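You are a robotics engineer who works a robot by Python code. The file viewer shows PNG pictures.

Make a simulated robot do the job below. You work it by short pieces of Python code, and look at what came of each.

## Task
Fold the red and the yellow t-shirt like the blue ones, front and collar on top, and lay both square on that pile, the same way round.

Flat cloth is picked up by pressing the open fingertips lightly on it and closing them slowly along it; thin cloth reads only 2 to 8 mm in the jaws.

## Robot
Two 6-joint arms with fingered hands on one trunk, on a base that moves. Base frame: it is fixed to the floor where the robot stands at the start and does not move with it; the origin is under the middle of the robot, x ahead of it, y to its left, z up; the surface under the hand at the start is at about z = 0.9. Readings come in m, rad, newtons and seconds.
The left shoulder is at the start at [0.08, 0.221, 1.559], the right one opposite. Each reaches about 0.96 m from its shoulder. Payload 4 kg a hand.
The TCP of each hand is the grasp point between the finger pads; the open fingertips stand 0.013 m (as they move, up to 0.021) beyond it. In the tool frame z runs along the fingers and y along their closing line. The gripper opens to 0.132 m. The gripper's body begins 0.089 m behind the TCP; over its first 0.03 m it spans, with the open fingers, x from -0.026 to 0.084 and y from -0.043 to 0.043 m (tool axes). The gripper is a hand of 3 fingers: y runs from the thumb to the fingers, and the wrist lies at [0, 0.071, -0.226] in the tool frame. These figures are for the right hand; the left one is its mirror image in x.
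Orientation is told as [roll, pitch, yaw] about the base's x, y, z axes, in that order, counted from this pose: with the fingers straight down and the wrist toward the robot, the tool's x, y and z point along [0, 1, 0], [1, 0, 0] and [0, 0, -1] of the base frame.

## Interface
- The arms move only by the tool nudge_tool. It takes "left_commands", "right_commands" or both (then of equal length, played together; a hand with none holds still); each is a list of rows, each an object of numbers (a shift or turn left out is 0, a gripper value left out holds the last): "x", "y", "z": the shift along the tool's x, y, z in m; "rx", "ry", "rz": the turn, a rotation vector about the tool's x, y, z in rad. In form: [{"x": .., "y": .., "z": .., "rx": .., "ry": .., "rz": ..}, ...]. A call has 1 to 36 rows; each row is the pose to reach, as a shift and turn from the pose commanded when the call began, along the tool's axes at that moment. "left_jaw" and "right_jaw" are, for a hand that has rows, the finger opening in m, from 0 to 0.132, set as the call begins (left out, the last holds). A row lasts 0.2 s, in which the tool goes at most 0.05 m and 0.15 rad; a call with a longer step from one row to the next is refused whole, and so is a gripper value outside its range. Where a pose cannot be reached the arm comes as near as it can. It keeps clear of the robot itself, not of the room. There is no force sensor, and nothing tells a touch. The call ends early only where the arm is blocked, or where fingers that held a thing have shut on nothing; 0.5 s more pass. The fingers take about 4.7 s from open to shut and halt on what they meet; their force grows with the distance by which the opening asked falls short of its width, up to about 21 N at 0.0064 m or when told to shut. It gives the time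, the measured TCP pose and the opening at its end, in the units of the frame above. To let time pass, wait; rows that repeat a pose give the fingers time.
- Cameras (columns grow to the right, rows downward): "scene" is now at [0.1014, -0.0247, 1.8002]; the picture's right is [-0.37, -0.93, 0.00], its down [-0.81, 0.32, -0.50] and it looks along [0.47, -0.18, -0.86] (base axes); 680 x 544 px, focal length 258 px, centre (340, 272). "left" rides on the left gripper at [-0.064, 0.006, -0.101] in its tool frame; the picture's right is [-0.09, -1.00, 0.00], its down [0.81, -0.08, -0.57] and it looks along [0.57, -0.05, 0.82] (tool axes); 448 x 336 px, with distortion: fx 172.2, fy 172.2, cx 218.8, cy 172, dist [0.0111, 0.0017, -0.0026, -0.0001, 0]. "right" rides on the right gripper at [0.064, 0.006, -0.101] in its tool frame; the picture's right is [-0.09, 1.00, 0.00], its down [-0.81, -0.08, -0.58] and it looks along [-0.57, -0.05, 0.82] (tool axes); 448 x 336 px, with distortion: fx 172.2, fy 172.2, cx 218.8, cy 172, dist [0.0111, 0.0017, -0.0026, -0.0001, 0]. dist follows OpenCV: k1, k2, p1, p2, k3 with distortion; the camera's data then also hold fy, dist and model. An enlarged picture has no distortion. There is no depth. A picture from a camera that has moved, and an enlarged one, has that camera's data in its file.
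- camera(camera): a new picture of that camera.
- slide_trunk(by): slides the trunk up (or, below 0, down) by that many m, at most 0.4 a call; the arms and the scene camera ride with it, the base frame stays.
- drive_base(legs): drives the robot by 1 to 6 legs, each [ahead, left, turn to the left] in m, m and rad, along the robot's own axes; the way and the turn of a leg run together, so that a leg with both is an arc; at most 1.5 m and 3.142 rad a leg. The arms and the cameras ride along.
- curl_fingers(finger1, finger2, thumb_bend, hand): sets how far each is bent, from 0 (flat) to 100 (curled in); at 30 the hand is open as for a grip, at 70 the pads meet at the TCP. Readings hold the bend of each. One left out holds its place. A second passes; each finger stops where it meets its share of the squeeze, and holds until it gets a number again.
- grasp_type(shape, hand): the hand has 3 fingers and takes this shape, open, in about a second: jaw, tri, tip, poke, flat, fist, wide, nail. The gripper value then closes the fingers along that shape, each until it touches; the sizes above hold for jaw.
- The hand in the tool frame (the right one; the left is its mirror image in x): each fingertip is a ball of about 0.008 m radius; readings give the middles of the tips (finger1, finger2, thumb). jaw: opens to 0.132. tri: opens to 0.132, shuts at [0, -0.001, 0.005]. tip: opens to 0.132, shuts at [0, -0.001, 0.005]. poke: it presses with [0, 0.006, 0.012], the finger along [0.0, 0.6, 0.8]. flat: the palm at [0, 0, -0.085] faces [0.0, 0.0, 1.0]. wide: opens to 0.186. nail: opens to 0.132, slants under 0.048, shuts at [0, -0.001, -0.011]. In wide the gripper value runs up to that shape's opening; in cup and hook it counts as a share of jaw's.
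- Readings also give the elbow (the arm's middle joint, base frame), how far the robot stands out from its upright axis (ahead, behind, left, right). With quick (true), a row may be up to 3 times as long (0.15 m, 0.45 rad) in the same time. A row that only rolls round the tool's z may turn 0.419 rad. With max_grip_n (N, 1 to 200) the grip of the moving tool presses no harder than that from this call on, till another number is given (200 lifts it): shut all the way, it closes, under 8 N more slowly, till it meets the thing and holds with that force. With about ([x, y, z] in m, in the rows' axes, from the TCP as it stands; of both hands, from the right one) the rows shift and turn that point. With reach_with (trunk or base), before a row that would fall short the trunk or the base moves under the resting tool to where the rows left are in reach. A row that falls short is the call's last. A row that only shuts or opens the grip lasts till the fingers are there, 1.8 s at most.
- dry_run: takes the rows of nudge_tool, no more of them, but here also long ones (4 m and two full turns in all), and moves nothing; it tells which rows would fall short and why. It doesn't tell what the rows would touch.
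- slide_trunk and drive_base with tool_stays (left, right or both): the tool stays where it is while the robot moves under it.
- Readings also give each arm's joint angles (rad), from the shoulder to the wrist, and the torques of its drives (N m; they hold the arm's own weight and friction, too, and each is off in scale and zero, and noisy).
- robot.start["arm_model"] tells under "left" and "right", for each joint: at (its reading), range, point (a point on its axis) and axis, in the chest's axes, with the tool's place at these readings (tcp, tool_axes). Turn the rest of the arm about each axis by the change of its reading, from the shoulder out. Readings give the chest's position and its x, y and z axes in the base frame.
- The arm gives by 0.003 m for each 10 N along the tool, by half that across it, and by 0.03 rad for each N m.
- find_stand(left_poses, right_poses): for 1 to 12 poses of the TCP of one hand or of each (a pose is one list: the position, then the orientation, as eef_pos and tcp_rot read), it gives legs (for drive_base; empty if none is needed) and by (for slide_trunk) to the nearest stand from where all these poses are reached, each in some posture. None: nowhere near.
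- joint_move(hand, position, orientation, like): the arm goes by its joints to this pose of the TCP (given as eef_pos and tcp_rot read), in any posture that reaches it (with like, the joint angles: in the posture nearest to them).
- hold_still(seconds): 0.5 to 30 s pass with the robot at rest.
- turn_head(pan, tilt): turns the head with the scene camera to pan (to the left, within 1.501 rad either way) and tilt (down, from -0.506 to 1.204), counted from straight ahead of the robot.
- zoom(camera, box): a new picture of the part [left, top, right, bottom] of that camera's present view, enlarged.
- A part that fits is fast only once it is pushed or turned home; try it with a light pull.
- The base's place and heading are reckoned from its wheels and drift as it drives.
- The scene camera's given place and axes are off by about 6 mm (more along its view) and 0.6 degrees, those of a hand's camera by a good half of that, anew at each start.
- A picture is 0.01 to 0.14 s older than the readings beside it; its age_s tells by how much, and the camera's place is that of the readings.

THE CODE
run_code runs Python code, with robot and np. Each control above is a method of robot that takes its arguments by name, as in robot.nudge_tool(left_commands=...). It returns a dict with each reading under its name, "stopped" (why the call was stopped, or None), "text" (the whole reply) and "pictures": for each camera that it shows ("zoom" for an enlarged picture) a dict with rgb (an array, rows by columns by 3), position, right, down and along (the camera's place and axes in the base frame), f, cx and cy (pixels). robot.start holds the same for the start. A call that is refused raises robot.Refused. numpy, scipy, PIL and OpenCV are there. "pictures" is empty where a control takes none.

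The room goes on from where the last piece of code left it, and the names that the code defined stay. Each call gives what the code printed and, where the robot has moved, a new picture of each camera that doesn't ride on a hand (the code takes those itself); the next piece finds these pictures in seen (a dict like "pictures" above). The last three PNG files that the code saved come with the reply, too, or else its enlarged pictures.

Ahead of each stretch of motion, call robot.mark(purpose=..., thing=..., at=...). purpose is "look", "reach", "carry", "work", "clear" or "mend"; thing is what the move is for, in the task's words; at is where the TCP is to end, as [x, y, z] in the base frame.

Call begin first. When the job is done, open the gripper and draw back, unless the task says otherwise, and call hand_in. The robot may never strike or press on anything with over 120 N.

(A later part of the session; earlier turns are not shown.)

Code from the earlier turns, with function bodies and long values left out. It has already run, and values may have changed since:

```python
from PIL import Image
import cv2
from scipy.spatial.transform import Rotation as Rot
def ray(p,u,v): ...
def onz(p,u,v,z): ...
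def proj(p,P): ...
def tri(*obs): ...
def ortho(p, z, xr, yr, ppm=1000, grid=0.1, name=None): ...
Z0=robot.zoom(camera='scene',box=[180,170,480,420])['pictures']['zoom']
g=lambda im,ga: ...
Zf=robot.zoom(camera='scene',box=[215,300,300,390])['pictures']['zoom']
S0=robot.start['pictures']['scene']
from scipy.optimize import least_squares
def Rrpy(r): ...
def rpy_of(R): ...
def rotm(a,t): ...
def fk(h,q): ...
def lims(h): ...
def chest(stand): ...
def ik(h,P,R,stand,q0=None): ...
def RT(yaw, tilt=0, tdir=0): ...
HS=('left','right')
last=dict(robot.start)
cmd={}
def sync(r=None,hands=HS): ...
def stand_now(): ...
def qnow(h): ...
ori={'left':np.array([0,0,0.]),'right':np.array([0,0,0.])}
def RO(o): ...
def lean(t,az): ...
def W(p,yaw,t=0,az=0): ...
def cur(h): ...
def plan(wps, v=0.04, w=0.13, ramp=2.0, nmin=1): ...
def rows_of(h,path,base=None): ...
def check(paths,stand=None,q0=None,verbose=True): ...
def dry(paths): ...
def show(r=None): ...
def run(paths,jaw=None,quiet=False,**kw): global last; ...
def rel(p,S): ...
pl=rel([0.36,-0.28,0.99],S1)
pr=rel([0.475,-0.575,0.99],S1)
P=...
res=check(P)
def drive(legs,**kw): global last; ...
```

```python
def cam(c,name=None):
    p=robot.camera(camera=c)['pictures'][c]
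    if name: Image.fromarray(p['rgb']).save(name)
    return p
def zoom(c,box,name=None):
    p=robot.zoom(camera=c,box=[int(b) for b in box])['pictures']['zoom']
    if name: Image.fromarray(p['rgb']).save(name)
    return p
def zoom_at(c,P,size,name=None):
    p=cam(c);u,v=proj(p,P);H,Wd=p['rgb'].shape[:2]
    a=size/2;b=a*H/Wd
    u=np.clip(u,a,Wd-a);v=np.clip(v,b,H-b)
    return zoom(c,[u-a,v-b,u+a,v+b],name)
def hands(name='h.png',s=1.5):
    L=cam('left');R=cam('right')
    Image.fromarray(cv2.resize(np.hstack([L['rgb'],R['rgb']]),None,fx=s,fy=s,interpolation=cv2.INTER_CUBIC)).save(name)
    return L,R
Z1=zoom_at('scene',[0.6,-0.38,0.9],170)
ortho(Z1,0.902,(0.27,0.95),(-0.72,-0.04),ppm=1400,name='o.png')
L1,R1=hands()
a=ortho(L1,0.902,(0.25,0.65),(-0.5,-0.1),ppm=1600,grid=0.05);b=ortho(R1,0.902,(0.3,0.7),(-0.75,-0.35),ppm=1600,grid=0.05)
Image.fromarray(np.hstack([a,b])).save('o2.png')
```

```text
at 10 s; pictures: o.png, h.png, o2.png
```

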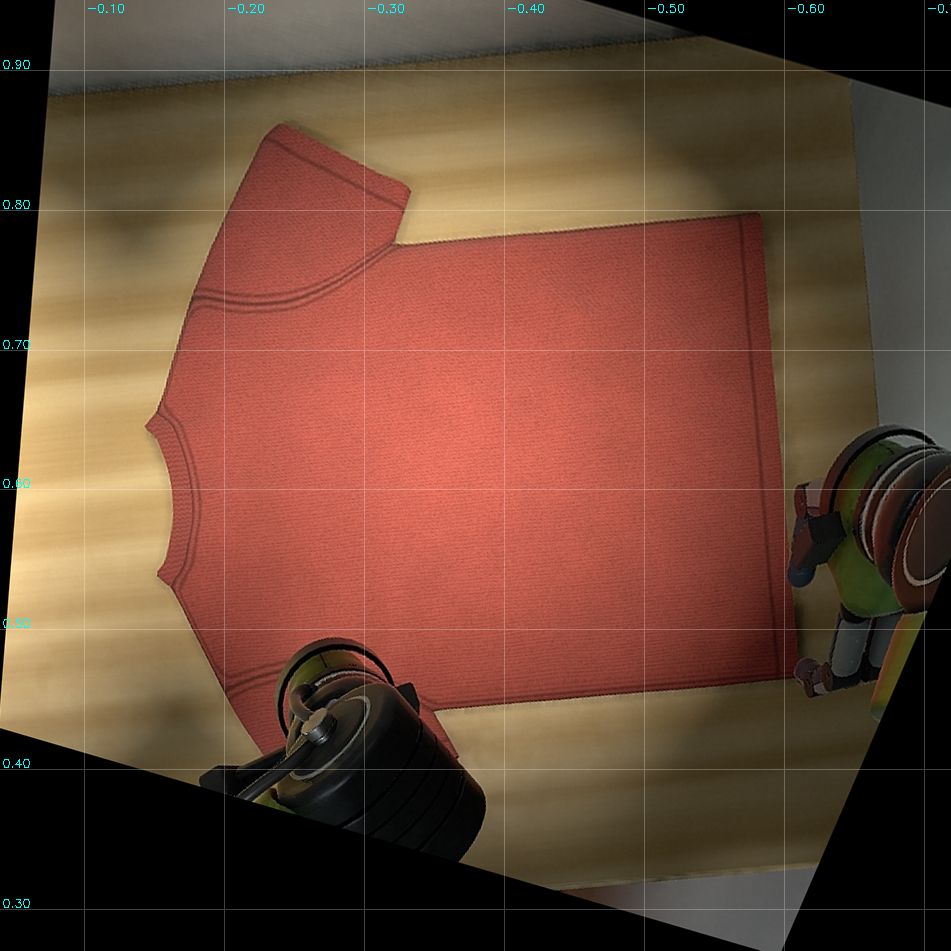

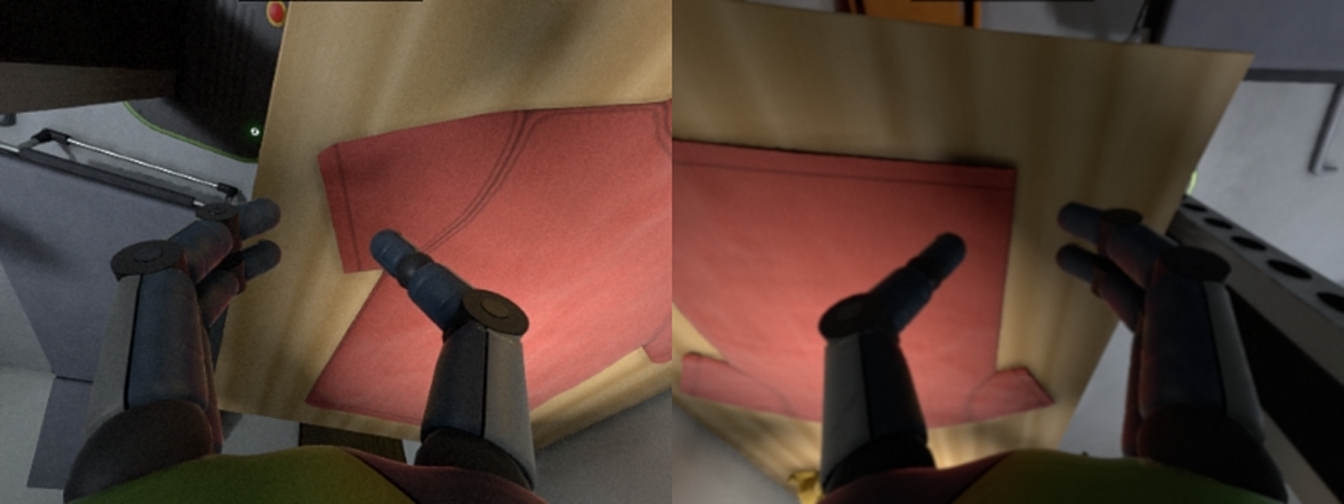

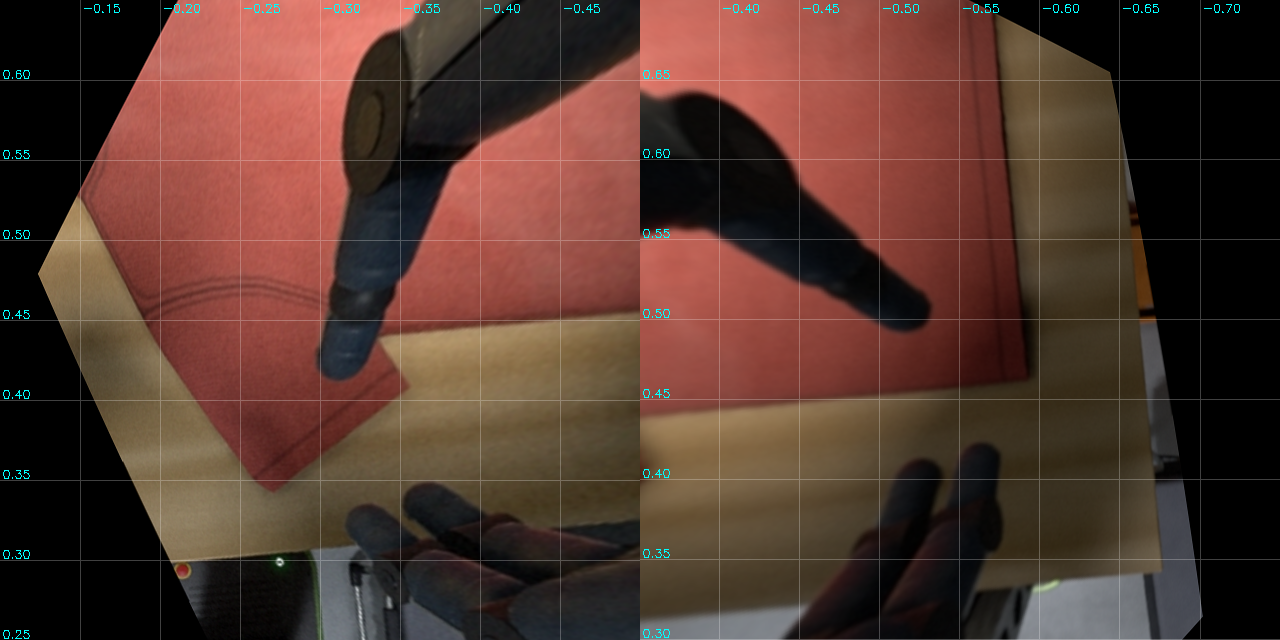

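```python
def tips(h,r=None):
    r=r or last
    return np.array(r[h+'_eef_pos'])+np.array(r[h+'_fingertips'])@Rrpy(r[h+'_tcp_rot']).T
def mark_pts(p,pts,s=1,col=(0,255,0)):
    im=cv2.resize(p['rgb'],None,fx=s,fy=s,interpolation=cv2.INTER_CUBIC)
    for P_ in pts:
        u,v=proj(p,P_);cv2.drawMarker(im,(int(round((u+.5)*s-.5)),int(round((v+.5)*s-.5))),col,cv2.MARKER_CROSS,9,1)
    return im
Zt=zoom_at('scene',tips('right').mean(0),45)
Image.fromarray(mark_pts(dict(Zt,rgb=g(Zt['rgb'],0.6)),tips('right'))).save('a.png');print(proj(Zt,tips('right')))
ZL=zoom('left',[140,100,320,235]);ZR=zoom('right',[130,100,310,235])
Image.fromarray(np.hstack([mark_pts(ZL,tips('left'),1.5),mark_pts(ZR,tips('right'),1.5)])).save('b.png')
print(proj(ZL,tips('left'))*1.5,proj(ZR,tips('right'))*1.5,ZL['rgb'].shape)
print(tri((L1,320/1.5,156/1.5),(R1,(1053-672)/1.5,403/1.5)),tri((L1,307/1.5,402/1.5),(R1,(1016-672)/1.5,168/1.5)))
```

```text
[[449.5892 324.7292]
 [364.5488 369.2364]
 [252.6753 141.7569]]
[[134.9105 155.9158]
 [142.0353 260.2996]
 [448.7971 233.8734]] [[488.5084 164.6164]
 [478.1255 270.4904]
 [166.7227 246.3759]] (333, 448, 3)
(array([ 0.343 , -0.2708,  0.9036]), [0.001901556488630576, 0.0019015564886305392]) (array([ 0.4663, -0.5921,  0.904 ]), [0.003239428075310797, 0.003239428075310685])
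at 10 s; pictures: a.png, b.png
```

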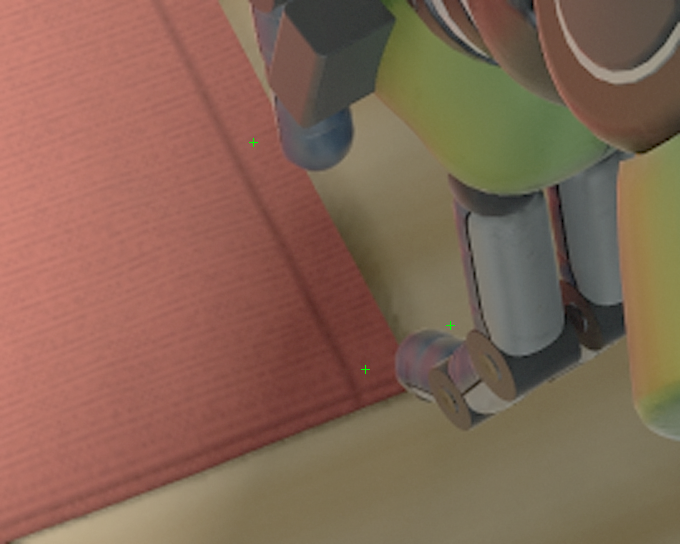

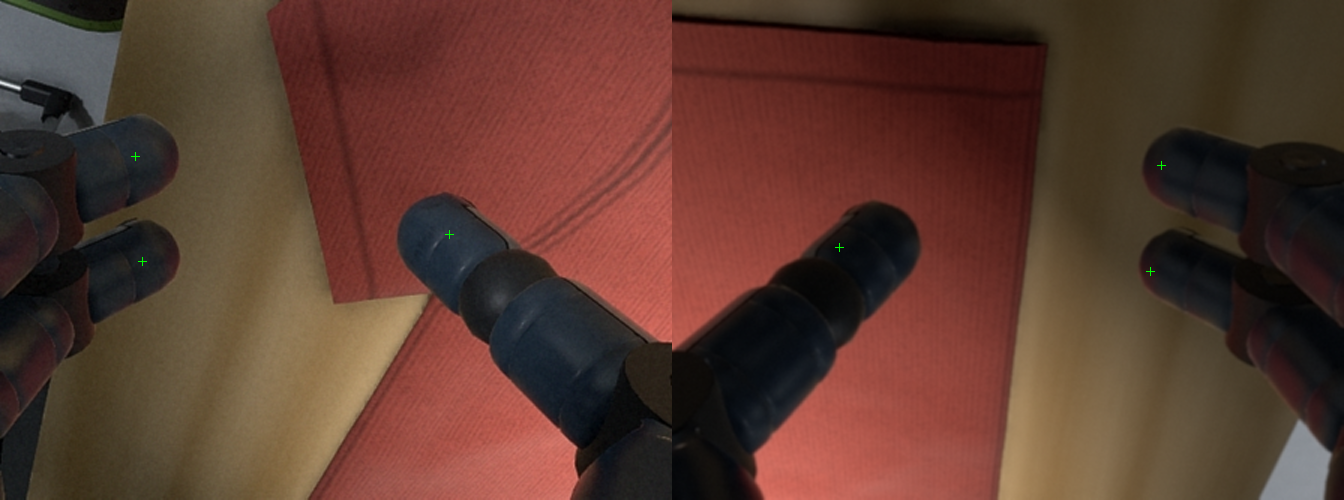

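```python
def corr(p,c):
    A=np.array([p['right'],p['down'],p['along']]).T
    A2=A@Rot.from_rotvec(c[3:]).as_matrix()
    return dict(p,position=np.array(p['position'])+A@c[:3],right=A2[:,0],down=A2[:,1],along=A2[:,2])
def redmask(im):
    f=cv2.GaussianBlur(im.astype(np.float32),(0,0),0.7)
    return (f[...,0]-f[...,1])/(f[...,0]+f[...,1]+1)
def edgepts(p,thr=0.2,step=4):
    q=redmask(p['rgb']);m=(q>thr).astype(np.uint8)
    n,lab,st,_=cv2.connectedComponentsWithStats(m);m=np.isin(lab,[i for i in range(1,n) if st[i,4]>150]).astype(np.uint8)
    cs,_=cv2.findContours(m,cv2.RETR_EXTERNAL,cv2.CHAIN_APPROX_NONE)
    f=p['rgb'].astype(float);wood=((q<0.14)&(f[...,0]>f[...,2]*1.3)&(f[...,1]>45)).astype(np.float32)
    wb=cv2.blur(wood,(7,7));dark=cv2.blur(((f[...,0]<f[...,2]*1.2)|(f[...,0]<40)).astype(np.float32),(9,9))
    pts=np.vstack([c[:,0] for c in cs])[::step]
    H,Wd=m.shape
    return np.array([x for x in pts if wb[x[1],x[0]]>0.2 and dark[x[1],x[0]]<0.02 and 4<x[0]<Wd-5 and 4<x[1]<H-5],float)
from scipy.ndimage import distance_transform_edt as edt, map_coordinates
def sdf(p,thr=0.2):
    m=redmask(p['rgb'])>thr
    n,lab,st,_=cv2.connectedComponentsWithStats(m.astype(np.uint8));m=lab==1+np.argmax(st[1:,4])
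    return edt(~m)-edt(m)+np.where(m,1,0)
SD=sdf(Z1);eL=edgepts(L1);eR=edgepts(R1);print(len(eL),len(eR))
def rays(p,uv):
    if p.get('dist') is not None:
        K=np.array([[p['f'],0,p['cx']],[0,p.get('fy',p['f']),p['cy']],[0,0,1.]])
        xy=cv2.undistortPoints(np.asarray(uv,float)[:,None],K,np.array(p['dist'],float))[:,0]
    else: xy=(np.asarray(uv,float)-[p['cx'],p['cy']])/p['f']
    return np.array(p['along'])+xy[:,:1]*p['right']+xy[:,1:]*p['down']
def back(p,uv,z):
    d=rays(p,uv);o=np.array(p['position']);return o+d*((z-o[2])/d[:,2])[:,None]
tL=tips('left');tR=tips('right')
def inset(t):
    c=(t[:2].mean(0)+t[2])/2;d=c-t;return t+0.0015*d/np.linalg.norm(d,axis=1)[:,None]
def resid(x):
    cs,cl,cr,z=x[:6],x[6:12],x[12:18],x[18]
    r=[x[:3]/[.005,.005,.008],x[3:6]/0.008,x[6:9]/.003,x[9:12]/.005,x[12:15]/.003,x[15:18]/.005,[(z-0.903)/0.004]]
    r.append(((proj(corr(ZL,cl),inset(tL))+.5)*1.5-.5-[[142,152],[146,253],[437,233]]).ravel()/4)
    r.append(((proj(corr(ZR,cr),inset(tR))+.5)*1.5-.5-[[508,165],[500,262],[209,240]]).ravel()/4)
    r.append((proj(corr(Zt,cs),inset(tR)[1:])-[[430,362],[318,135]]).ravel()/5)
    for p,c,e in ((L1,cl,eL),(R1,cr,eR)):
        Pw=back(corr(p,c),e,z);uv=proj(corr(Z1,cs),Pw)
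        d=map_coordinates(SD,[uv[:,1],uv[:,0]],order=1,mode='nearest')
        dist=np.linalg.norm(Pw-p['position'],axis=1)
        d=d/(3*np.maximum(1,(dist/0.25)**2));r.append(d/np.sqrt(1+(d/1.0)**2))
    return np.concatenate(r)
x0=np.zeros(19);x0[18]=0.903;x0[4]=-0.012
s=least_squares(resid,x0,x_scale=0.003,diff_step=None)
print(s.cost,s.x[:6],s.x[6:12],s.x[12:18],s.x[18]);print(s.fun[19:35].round(1))
CAL={'scene':s.x[:6],'left':s.x[6:12],'right':s.x[12:18]}
im=ortho(corr(Z1,CAL['scene']),s.x[18],(0.27,0.95),(-0.72,-0.04),ppm=1400)
for p,c,e,col in ((L1,'left',eL,(0,255,0)),(R1,'right',eR,(0,0,255))):
    for Pw in back(corr(p,CAL[c]),e,s.x[18]): cv2.circle(im,(int((-0.04-Pw[1])*1400),int((0.95-Pw[0])*1400)),1,col,-1)
Image.fromarray(im).save('o.png')
```

```text
141 114
42.996603359728525 [-0.0031 -0.      0.0042 -0.0036 -0.0131 -0.0068] [ 0.0002  0.0012 -0.001   0.0015  0.005  -0.0037] [-0.0059  0.0009 -0.0028 -0.0011  0.0009  0.0024] 0.9034757621572924
[-0.5  0.5 -0.   0.1 -0.3 -0.9  0.  -0.1 -0.9  0.4 -0.6  0.4 -0.2 -1.1
  0.9  0.5]
at 10 s; pictures: o.png
```

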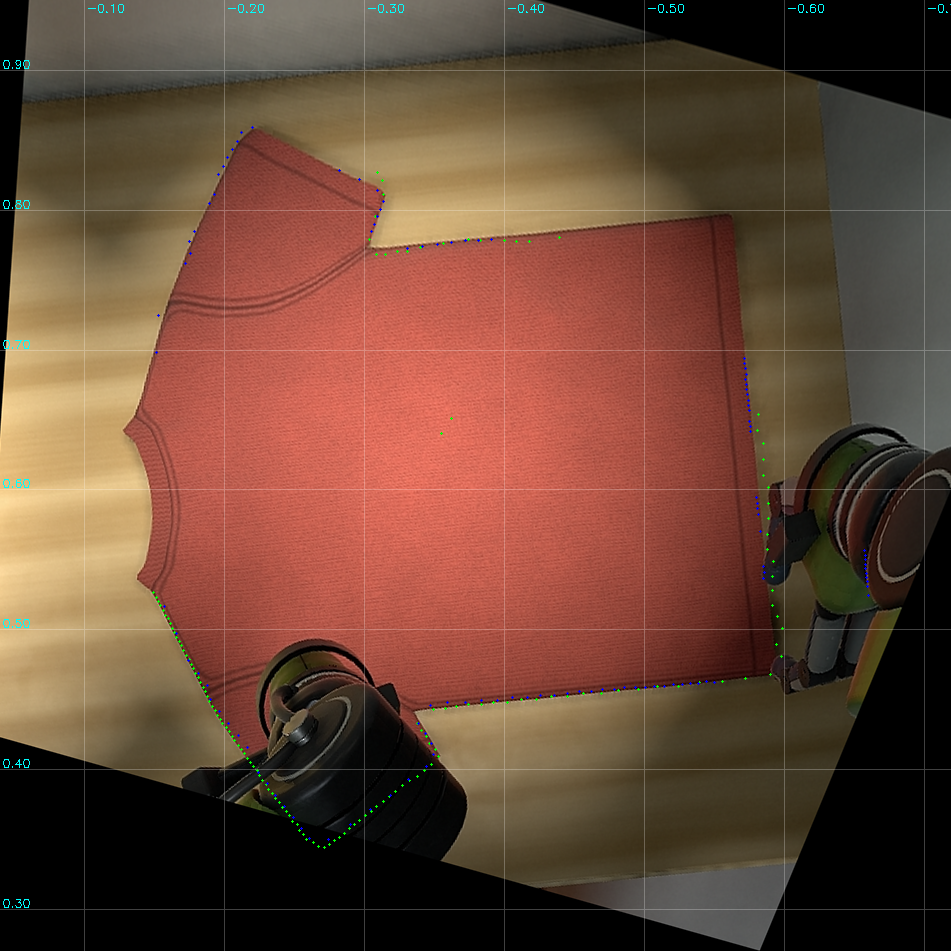

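```python
def cam(c,name=None):
    p=corr(robot.camera(camera=c)['pictures'][c],CAL[c])
    if name: Image.fromarray(p['rgb']).save(name)
    return p
def zoom(c,box,name=None):
    p=corr(robot.zoom(camera=c,box=[int(b) for b in box])['pictures']['zoom'],CAL[c])
    if name: Image.fromarray(p['rgb']).save(name)
    return p
Zp=zoom_at('scene',[0.42,0.17,0.92],115,'a.png')
Zfc=corr(Zf,CAL['scene'])
a=ortho(Zp,0.93,(0.25,0.6),(0.0,0.35),ppm=1800,grid=0.05);b=ortho(Zfc,0.93,(0.25,0.6),(0.0,0.35),ppm=1800,grid=0.05)
Image.fromarray(np.hstack([a,b])).save('o2.png')
Zy1=zoom_at('scene',[0.7,0.12,0.92],80,'b.png')
```

```text
at 10 s; pictures: a.png, o2.png, b.png
```

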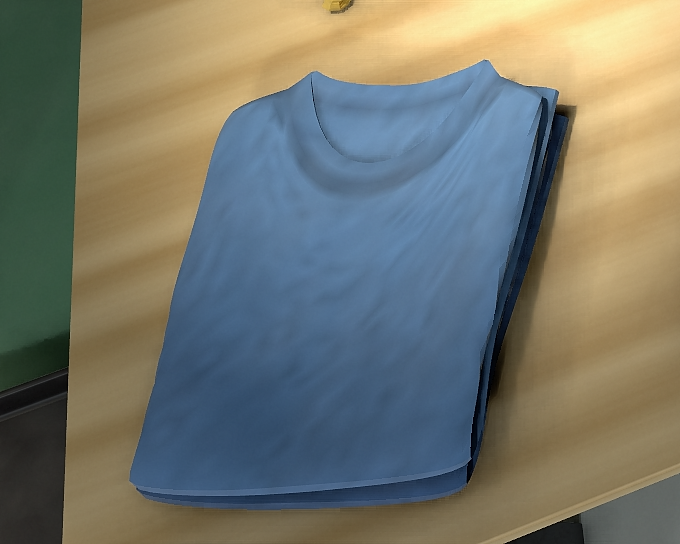

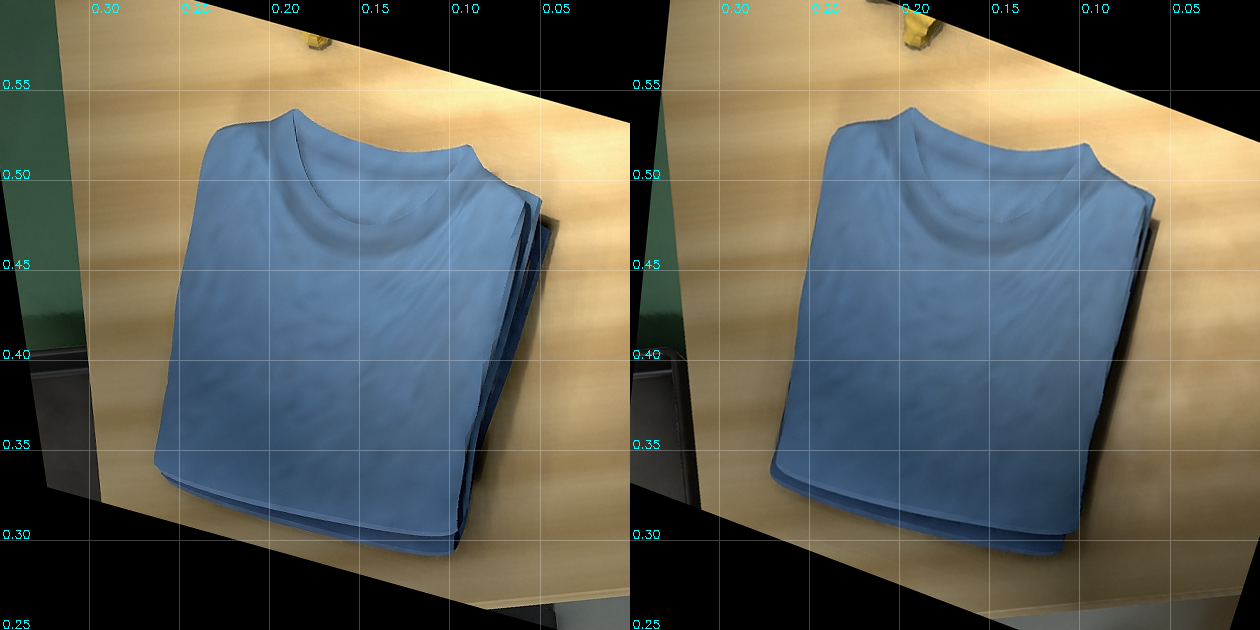

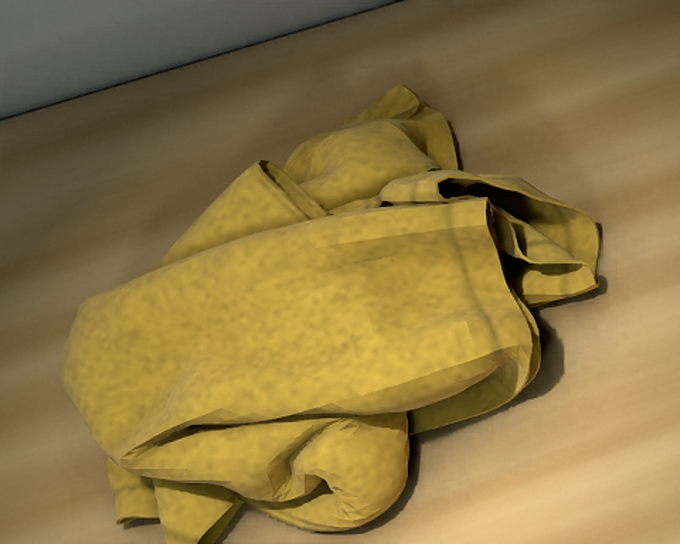

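```python
def dirv(a): return np.array([np.cos(np.radians(a)),np.sin(np.radians(a)),0])
def brief(r=None):
    r=r or last
    for h in HS:
        print(h,'z %.4f'%r[h+'_eef_pos'][2],'cmd %.4f'%cmd[h][0][2],'w',r[h+'_width'],'tips',r[h+'_fingertips'],'tq',r[h+'_joint torques'])
thL=np.array([0.386,-0.272,0.]);thR=np.array([0.5003,-0.566,0.])
gL=thL-0.026*dirv(20);gR=thR-0.026*dirv(10)
zz=lambda p,z:np.array([p[0],p[1],z])
robot.mark(purpose='reach',thing='red t-shirt, near sleeve and hem corner',at=zz(gL,0.913).tolist())
P=plan({'left':[W(zz(gL,0.94),-160),W(zz(gL,0.917),-160)],'right':[W(zz(gR,0.94),-170),W(zz(gR,0.917),-170)]},v=0.02)
run(P,jaw=0.036);brief()
L2,R2=hands()
a=zoom('left',[110,90,330,255]);b=zoom('right',[110,90,330,255])
Image.fromarray(cv2.resize(np.hstack([a['rgb'],b['rgb']]),None,fx=1.5,fy=1.5)).save('b.png')
```

```text
left [ 0.3615 -0.28    0.9166] err [-0.0001  0.0009 -0.0004] [0.002 0.001 0.002] w 0.036 q [-0.906, -0.213, 0.0, 1.773, -0.66, -1.309, -1.881] tq [0.86, 3.71, 0.81, 6.43, -0.52, 0.46, 0.15]
right [ 0.4748 -0.5693  0.9173] err [0.0001 0.0012 0.0003] [-0.001 -0.004  0.002] w 0.0355 q [0.286, -0.265, 0.0, 1.819, 0.302, -0.909, 2.66] tq [-1.79, 4.54, -0.86, 7.73, 0.4, 0.58, 0.09]
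t 11.5 stopped None base [0.0287, -0.3145, 0.088] chest [0.0309, -0.3139, 1.5585]
left z 0.9166 cmd 0.9170 w 0.036 tips [[-0.0123, 0.0253, 0.0049], [0.0118, 0.0248, 0.0054], [0.0003, -0.0272, 0.0039]] tq [0.86, 3.71, 0.81, 6.43, -0.52, 0.46, 0.15]
right z 0.9173 cmd 0.9170 w 0.0355 tips [[0.0122, 0.0265, 0.0053], [-0.0117, 0.0256, 0.0055], [0.0002, -0.0274, 0.0035]] tq [-1.79, 4.54, -0.86, 7.73, 0.4, 0.58, 0.09]
at 11 s; pictures: scene, h.png, b.png
```

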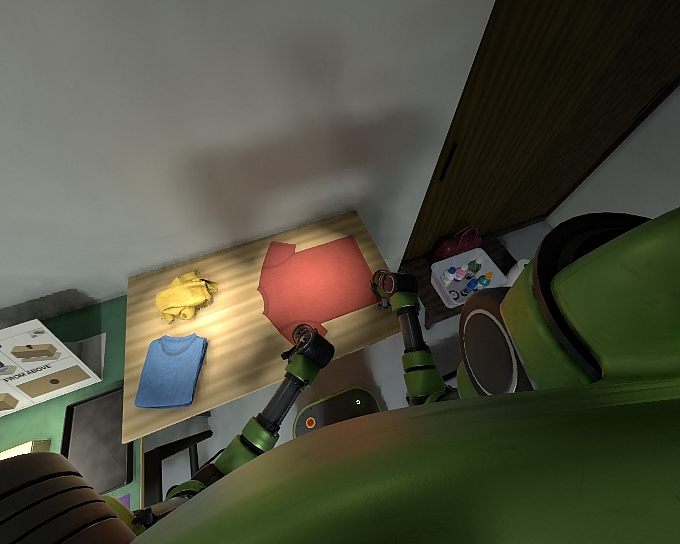

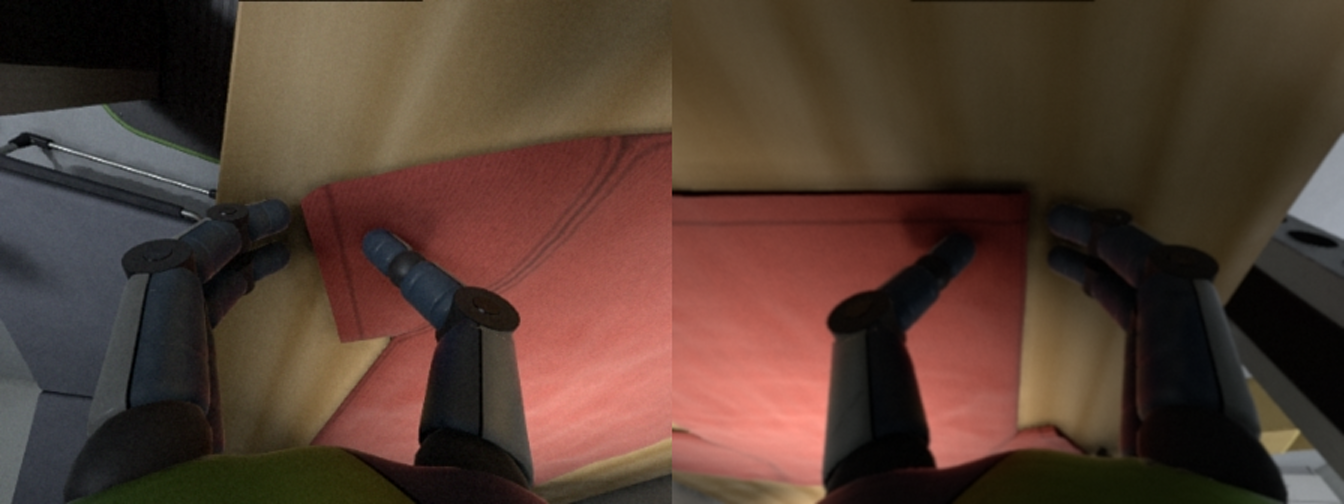

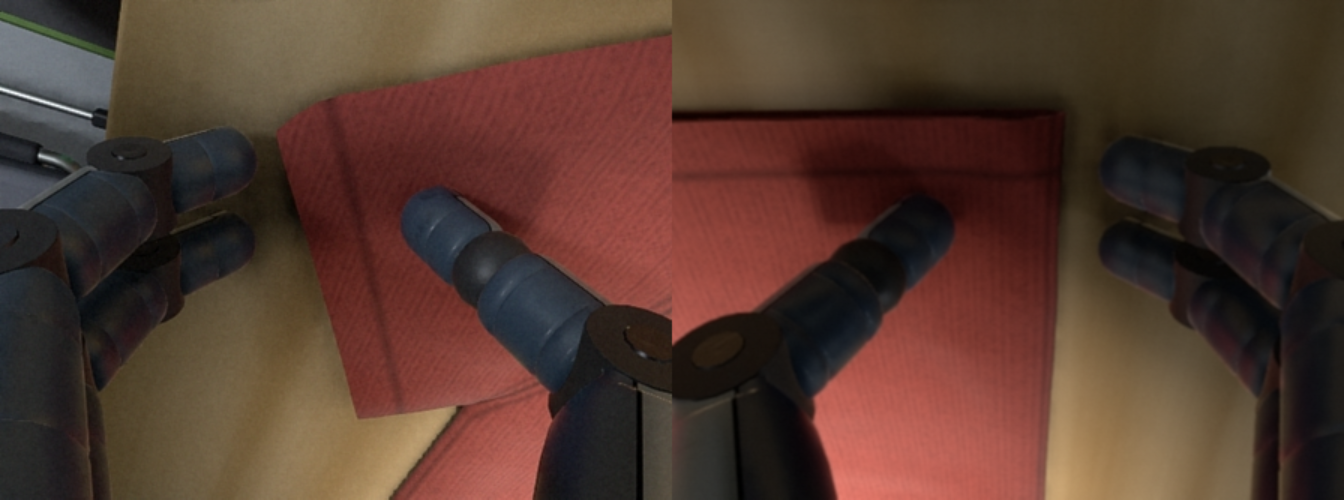

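```python
print(tri((corr(R1,CAL['right']),(1016-672)/1.5,168/1.5),(R2,(1027-672)/1.5,190/1.5)))
print(tri((corr(L1,CAL['left']),344/1.5,273/1.5),(L2,341/1.5,342/1.5)))
P={'left':np.array([W(zz(gL,0.9145),-160),W(zz(gL,0.912),-160)]),'right':np.array([W(zz(gR,0.9145),-170),W(zz(gR,0.912),-170)])}
run(P);brief()
a=zoom('left',[110,90,330,255]);b=zoom('right',[110,90,330,255])
Image.fromarray(cv2.resize(np.hstack([a['rgb'],b['rgb']]),None,fx=1.5,fy=1.5)).save('b.png')
```

```text
(array([ 0.4678, -0.5897,  0.895 ]), [0.000169932671345376, 0.00016993267134538353])
(array([ 0.4084, -0.3537,  0.9063]), [0.00020902608501752597, 0.00020902608501753255])
left [ 0.3617 -0.2799  0.9149] err [0.0001 0.001  0.0029] [ 0.002 -0.007  0.002] w 0.0365 q [-0.909, -0.213, 0.0, 1.766, -0.668, -1.302, -1.871] tq [-0.64, 1.43, 0.86, 5.17, 0.19, 0.25, 0.14]
right [ 0.475  -0.5692  0.9148] err [0.0003 0.0013 0.0028] [-0.003 -0.008  0.002] w 0.0358 q [0.288, -0.264, 0.0, 1.808, 0.305, -0.897, 2.655] tq [-1.57, 3.73, -1.02, 5.44, 0.3, 0.2, 0.06]
t 12.3 stopped None base [0.0287, -0.3145, 0.088] chest [0.0297, -0.3135, 1.5586]
left z 0.9149 cmd 0.9120 w 0.0365 tips [[-0.0123, 0.0253, 0.0049], [0.0118, 0.0248, 0.0054], [0.0003, -0.0272, 0.0039]] tq [-0.64, 1.43, 0.86, 5.17, 0.19, 0.25, 0.14]
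right z 0.9148 cmd 0.9120 w 0.0358 tips [[0.0122, 0.0265, 0.0053], [-0.0117, 0.0256, 0.0055], [0.0002, -0.0274, 0.0035]] tq [-1.57, 3.73, -1.02, 5.44, 0.3, 0.2, 0.06]
at 12 s; pictures: scene, b.png
```

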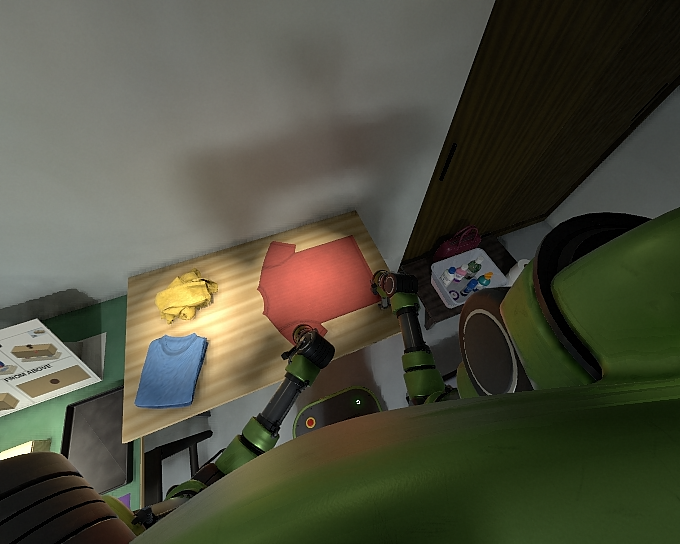

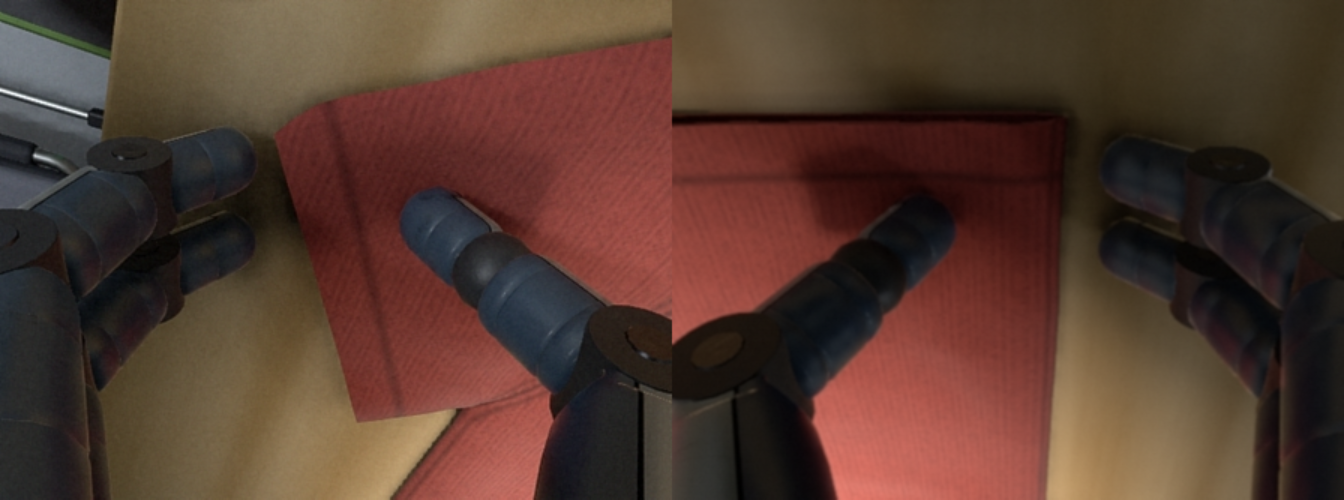

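```python
def pinch(hands_,shift,n=None,z=None,**kw):
    # close while the TCP slides by shift (world vector per hand)
    w=max(last[h+'_width'] for h in hands_)
    n=n or int(np.ceil(w/0.028/0.2))
    paths={}
    for h in hands_:
        a=cur(h);s=np.r_[np.asarray(shift[h],float),0,0,0]
        paths[h]=np.array([a+s*min(1,(i+1)/n) for i in range(n+2)])
    return run(paths,jaw=0.0,**kw)
def closeup(name='b.png',box=[110,90,330,255]):
    a=zoom('left',box);b=zoom('right',box)
    Image.fromarray(cv2.resize(np.hstack([a['rgb'],b['rgb']]),None,fx=1.5,fy=1.5,interpolation=cv2.INTER_CUBIC)).save(name);return a,b
pinch(HS,{'left':0.016*dirv(20),'right':0.016*dirv(10)});brief()
closeup();hands();
```

```text
left [ 0.3774 -0.2743  0.915 ] err [0.0008 0.0011 0.003 ] [ 0.002 -0.005 -0.   ] w 0.0 q [-0.859, -0.195, 0.0, 1.752, -0.654, -1.272, -1.916] tq [-0.29, 1.17, 1.44, 5.42, 0.26, 0.01, 0.02]
right [ 0.4919 -0.5664  0.9148] err [0.0014 0.0013 0.0028] [-0.002 -0.01   0.002] w 0.0 q [0.267, -0.223, 0.0, 1.777, 0.29, -0.897, 2.683] tq [-1.65, 4.32, -0.85, 4.78, 0.25, 0.12, 0.05]
t 14.6 stopped None base [0.0287, -0.3145, 0.088] chest [0.0308, -0.3135, 1.5584]
left z 0.9150 cmd 0.9120 w 0.0 tips [[-0.0118, 0.0027, 0.0055], [0.0125, 0.003, 0.0049], [0.0007, -0.0102, 0.0029]] tq [-0.29, 1.17, 1.44, 5.42, 0.26, 0.01, 0.02]
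right z 0.9148 cmd 0.9120 w 0.0 tips [[0.0122, 0.0032, 0.0048], [-0.0124, 0.0042, 0.0049], [0.0007, -0.0087, 0.0042]] tq [-1.65, 4.32, -0.85, 4.78, 0.25, 0.12, 0.05]
at 15 s; pictures: scene, b.png, h.png
```

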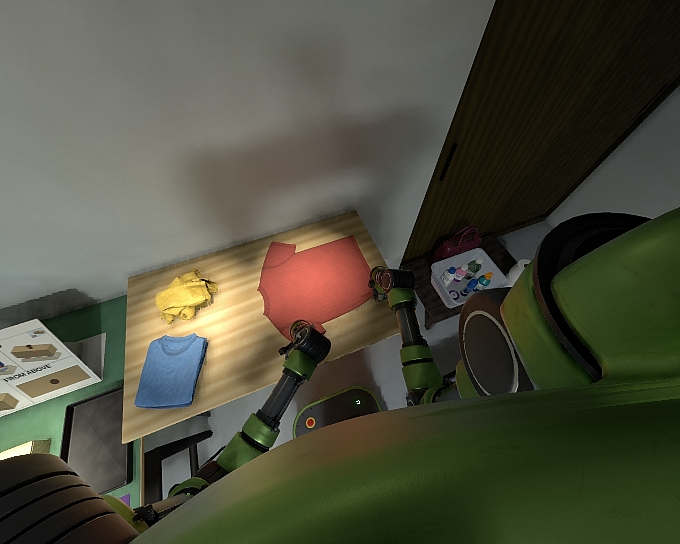

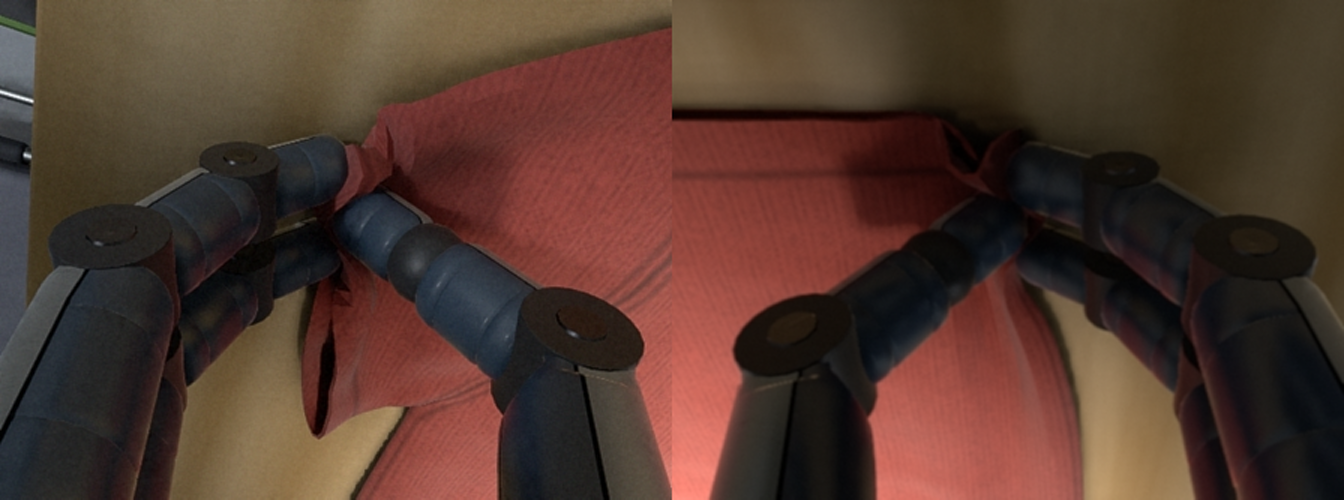

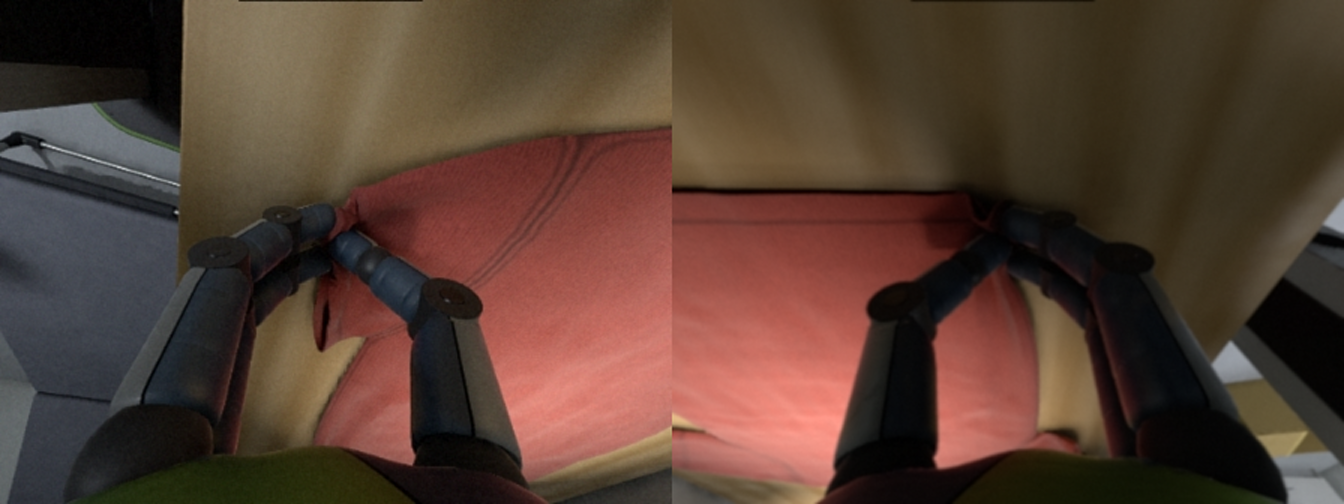

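```python
class Frame:
    def __init__(s,o,ang): s.o=np.array([o[0],o[1],0.]);s.a=ang;s.u=dirv(ang);s.v=dirv(ang-90)
    def w(s,u,v,z=0): return s.o+u*s.u+v*s.v+np.array([0,0,z])
    def l(s,P): d=np.array([P[0],P[1],0])-s.o;return np.array([d@s.u,d@s.v])
FR=Frame((0.633,-0.577),95.47)
def arc(h,Pend,H,oend,n,f0=0.0,f1=1.0,pw=1.0):
    a=cur(h);t=np.linspace(0,1,n+1)[1:];t=0.5*t+0.5*(3*t*t-2*t**3);t=f0+(f1-f0)*t
    s=(1-np.cos(np.pi*t))/2;out=[]
    for ti,si in zip(t,s):
        p=a[:3]+(np.array(Pend)-a[:3])*si;p[2]+=H*np.sin(np.pi*ti)**pw
        out.append(np.r_[p,a[3:]+(np.array(oend)-a[3:])*(0.5*ti+0.5*si)])
    return np.array(out)
uL=FR.l(last['left_eef_pos']);uR=FR.l(last['right_eef_pos']);print(uL,uR)
eL_=FR.w(uL[0],0.053,0.928);eR_=FR.w(uR[0],-0.034,0.926)
P={'left':arc('left',eL_,0.10,[-170]+lean(25,185),18),'right':arc('right',eR_,0.042,[-172]+lean(25,185),18)}
s_=stand_now()
for zt in (1.558,1.50,1.47): 
    print(zt);check(P,(s_[0],s_[1],s_[2],zt))
# wall distance by plane sweep between the two scene views
Sa=corr(S0,CAL['scene']);Sb=cam('scene')
Wa=corr(Z0,CAL['scene']);Wb=zoom_at('scene',[0.85,0.0,0.95],300,'a.png')
```

```text
[ 0.3257 -0.2256] [ 0.024  -0.1394]
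1.558
left n 18 maxerr 0.0095 at 17 min margin 0.18 q end [-0.35  0.9   0.21 -0.19 -0.86 -2.61] elbow zmin 1.18
right n 18 maxerr 0.0000 at 8 min margin 0.06 q end [ 0.14  0.35  1.17  0.07 -1.27  2.94] elbow zmin 1.18
1.5
left n 18 maxerr 0.0000 at 6 min margin 0.32 q end [-0.35  0.78  0.63 -0.15 -1.18 -2.67] elbow zmin 1.12
right n 18 maxerr 0.0000 at 1 min margin 0.05 q end [ 0.14  0.33  1.36  0.07 -1.44  2.95] elbow zmin 1.12
1.47
left n 18 maxerr 0.0000 at 8 min margin 0.28 q end [-0.35  0.74  0.78 -0.15 -1.3  -2.69] elbow zmin 1.09
right n 18 maxerr 0.0000 at 1 min margin 0.04 q end [ 0.14  0.34  1.44  0.07 -1.53  2.96] elbow zmin 1.09
at 15 s; pictures: a.png
```

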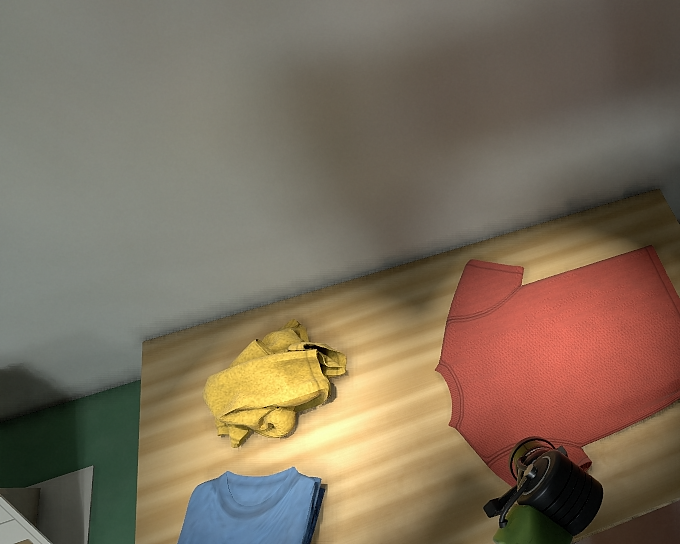

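```python
def slide(by,**kw):
    global last
    last=robot.slide_trunk(by=by,**kw)
    if not kw.get('tool_stays'): sync()
    show()
robot.mark(purpose='work',thing='red t-shirt, fold near side in',at=eL_.tolist())
slide(-0.08,tool_stays='both')
for uv in [(175,65),(175,95),(0,115),(0,62)]:
    print(uv,onz(corr(L1,CAL['left']),uv[0]/1.5,uv[1]/1.5,0.25))
P={'left':arc('left',eL_,0.10,[-170]+lean(25,185),18),'right':arc('right',eR_,0.042,[-166]+lean(25,190),18)}
check(P);dry(P)
```

```text
left [ 0.377  -0.2743  0.9149] err [0.0004 0.0011 0.0029] [ 0.002 -0.005  0.002] w 0.0 q [-0.859, -0.197, 0.0, 1.988, -0.627, -1.461, -2.058] tq [-0.16, 2.45, 0.56, 3.45, 0.14, 0.14, 0.11]
right [ 0.4909 -0.5663  0.9149] err [0.0004 0.0014 0.0029] [-0.002 -0.01   0.003] w 0.0 q [0.267, -0.229, 0.0, 2.014, 0.25, -1.122, 2.756] tq [-2.02, 3.81, -0.65, 5.32, 0.3, -0.07, 0.16]
t 16.4 stopped None base [0.0287, -0.3145, 0.088] chest [0.0301, -0.3137, 1.4781]
(175, 65) [-0.0336 -0.3793  0.25  ]
(175, 95) [-0.0259 -0.4477  0.25  ]
(0, 115) [-0.4545 -0.7163  0.25  ]
(0, 62) [-0.4274 -0.5723  0.25  ]
left n 18 maxerr 0.0000 at 6 min margin 0.30 q end [-0.35  0.75  0.75 -0.15 -1.27 -2.69] elbow zmin 1.10
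right n 18 maxerr 0.0000 at 1 min margin 0.13 q end [ 0.14  0.34  1.42  0.1  -1.51  2.86] elbow zmin 1.10
every row is in reach
left fingertips at the last pose, as now bent (base frame): [[0.647, -0.236, 0.925], [0.652, -0.259, 0.925], [0.662, -0.245, 0.921]]
right fingertips at the last pose, as now bent (base frame): [[0.595, -0.568, 0.923], [0.589, -0.545, 0.924], [0.603, -0.554, 0.919]]
at 16 s; pictures: scene
```

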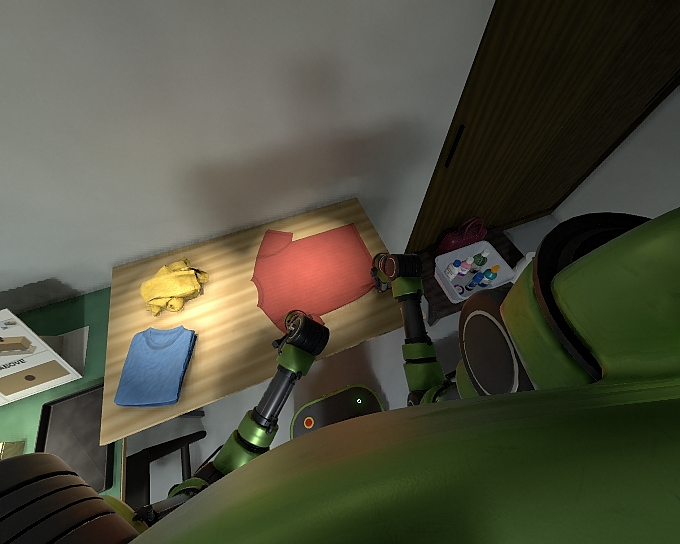

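```python
run(P)
def top(name='o.png',z=0.904,c=(0.6,-0.36),size=210,xr=(0.28,0.94),yr=(-0.70,-0.02),ppm=1400,grid=0.05):
    p=zoom_at('scene',[c[0],c[1],z],size);ortho(p,z,xr,yr,ppm=ppm,grid=grid,name=name);return p
T=top();hands();closeup();
```

```text
left [ 0.6547 -0.2474  0.9282] err [-0.      0.0003  0.0002] [ 0.002 -0.003  0.003] w 0.0 q [-0.36, 0.721, 0.0, 0.796, -0.152, -1.288, -2.683] tq [0.24, 18.73, 0.02, 7.03, -0.21, 0.41, 0.14]
right [ 0.597  -0.5553  0.9264] err [0.0001 0.001  0.0004] [ 0.003 -0.002 -0.003] w 0.0 q [0.148, 0.319, 0.0, 1.445, 0.105, -1.515, 2.861] tq [-0.77, 16.77, -0.92, 6.93, 0.33, 0.16, 0.01]
t 20.6 stopped None base [0.0287, -0.3145, 0.088] chest [0.034, -0.3142, 1.4783]
at 21 s; pictures: scene, o.png, h.png, b.png
```

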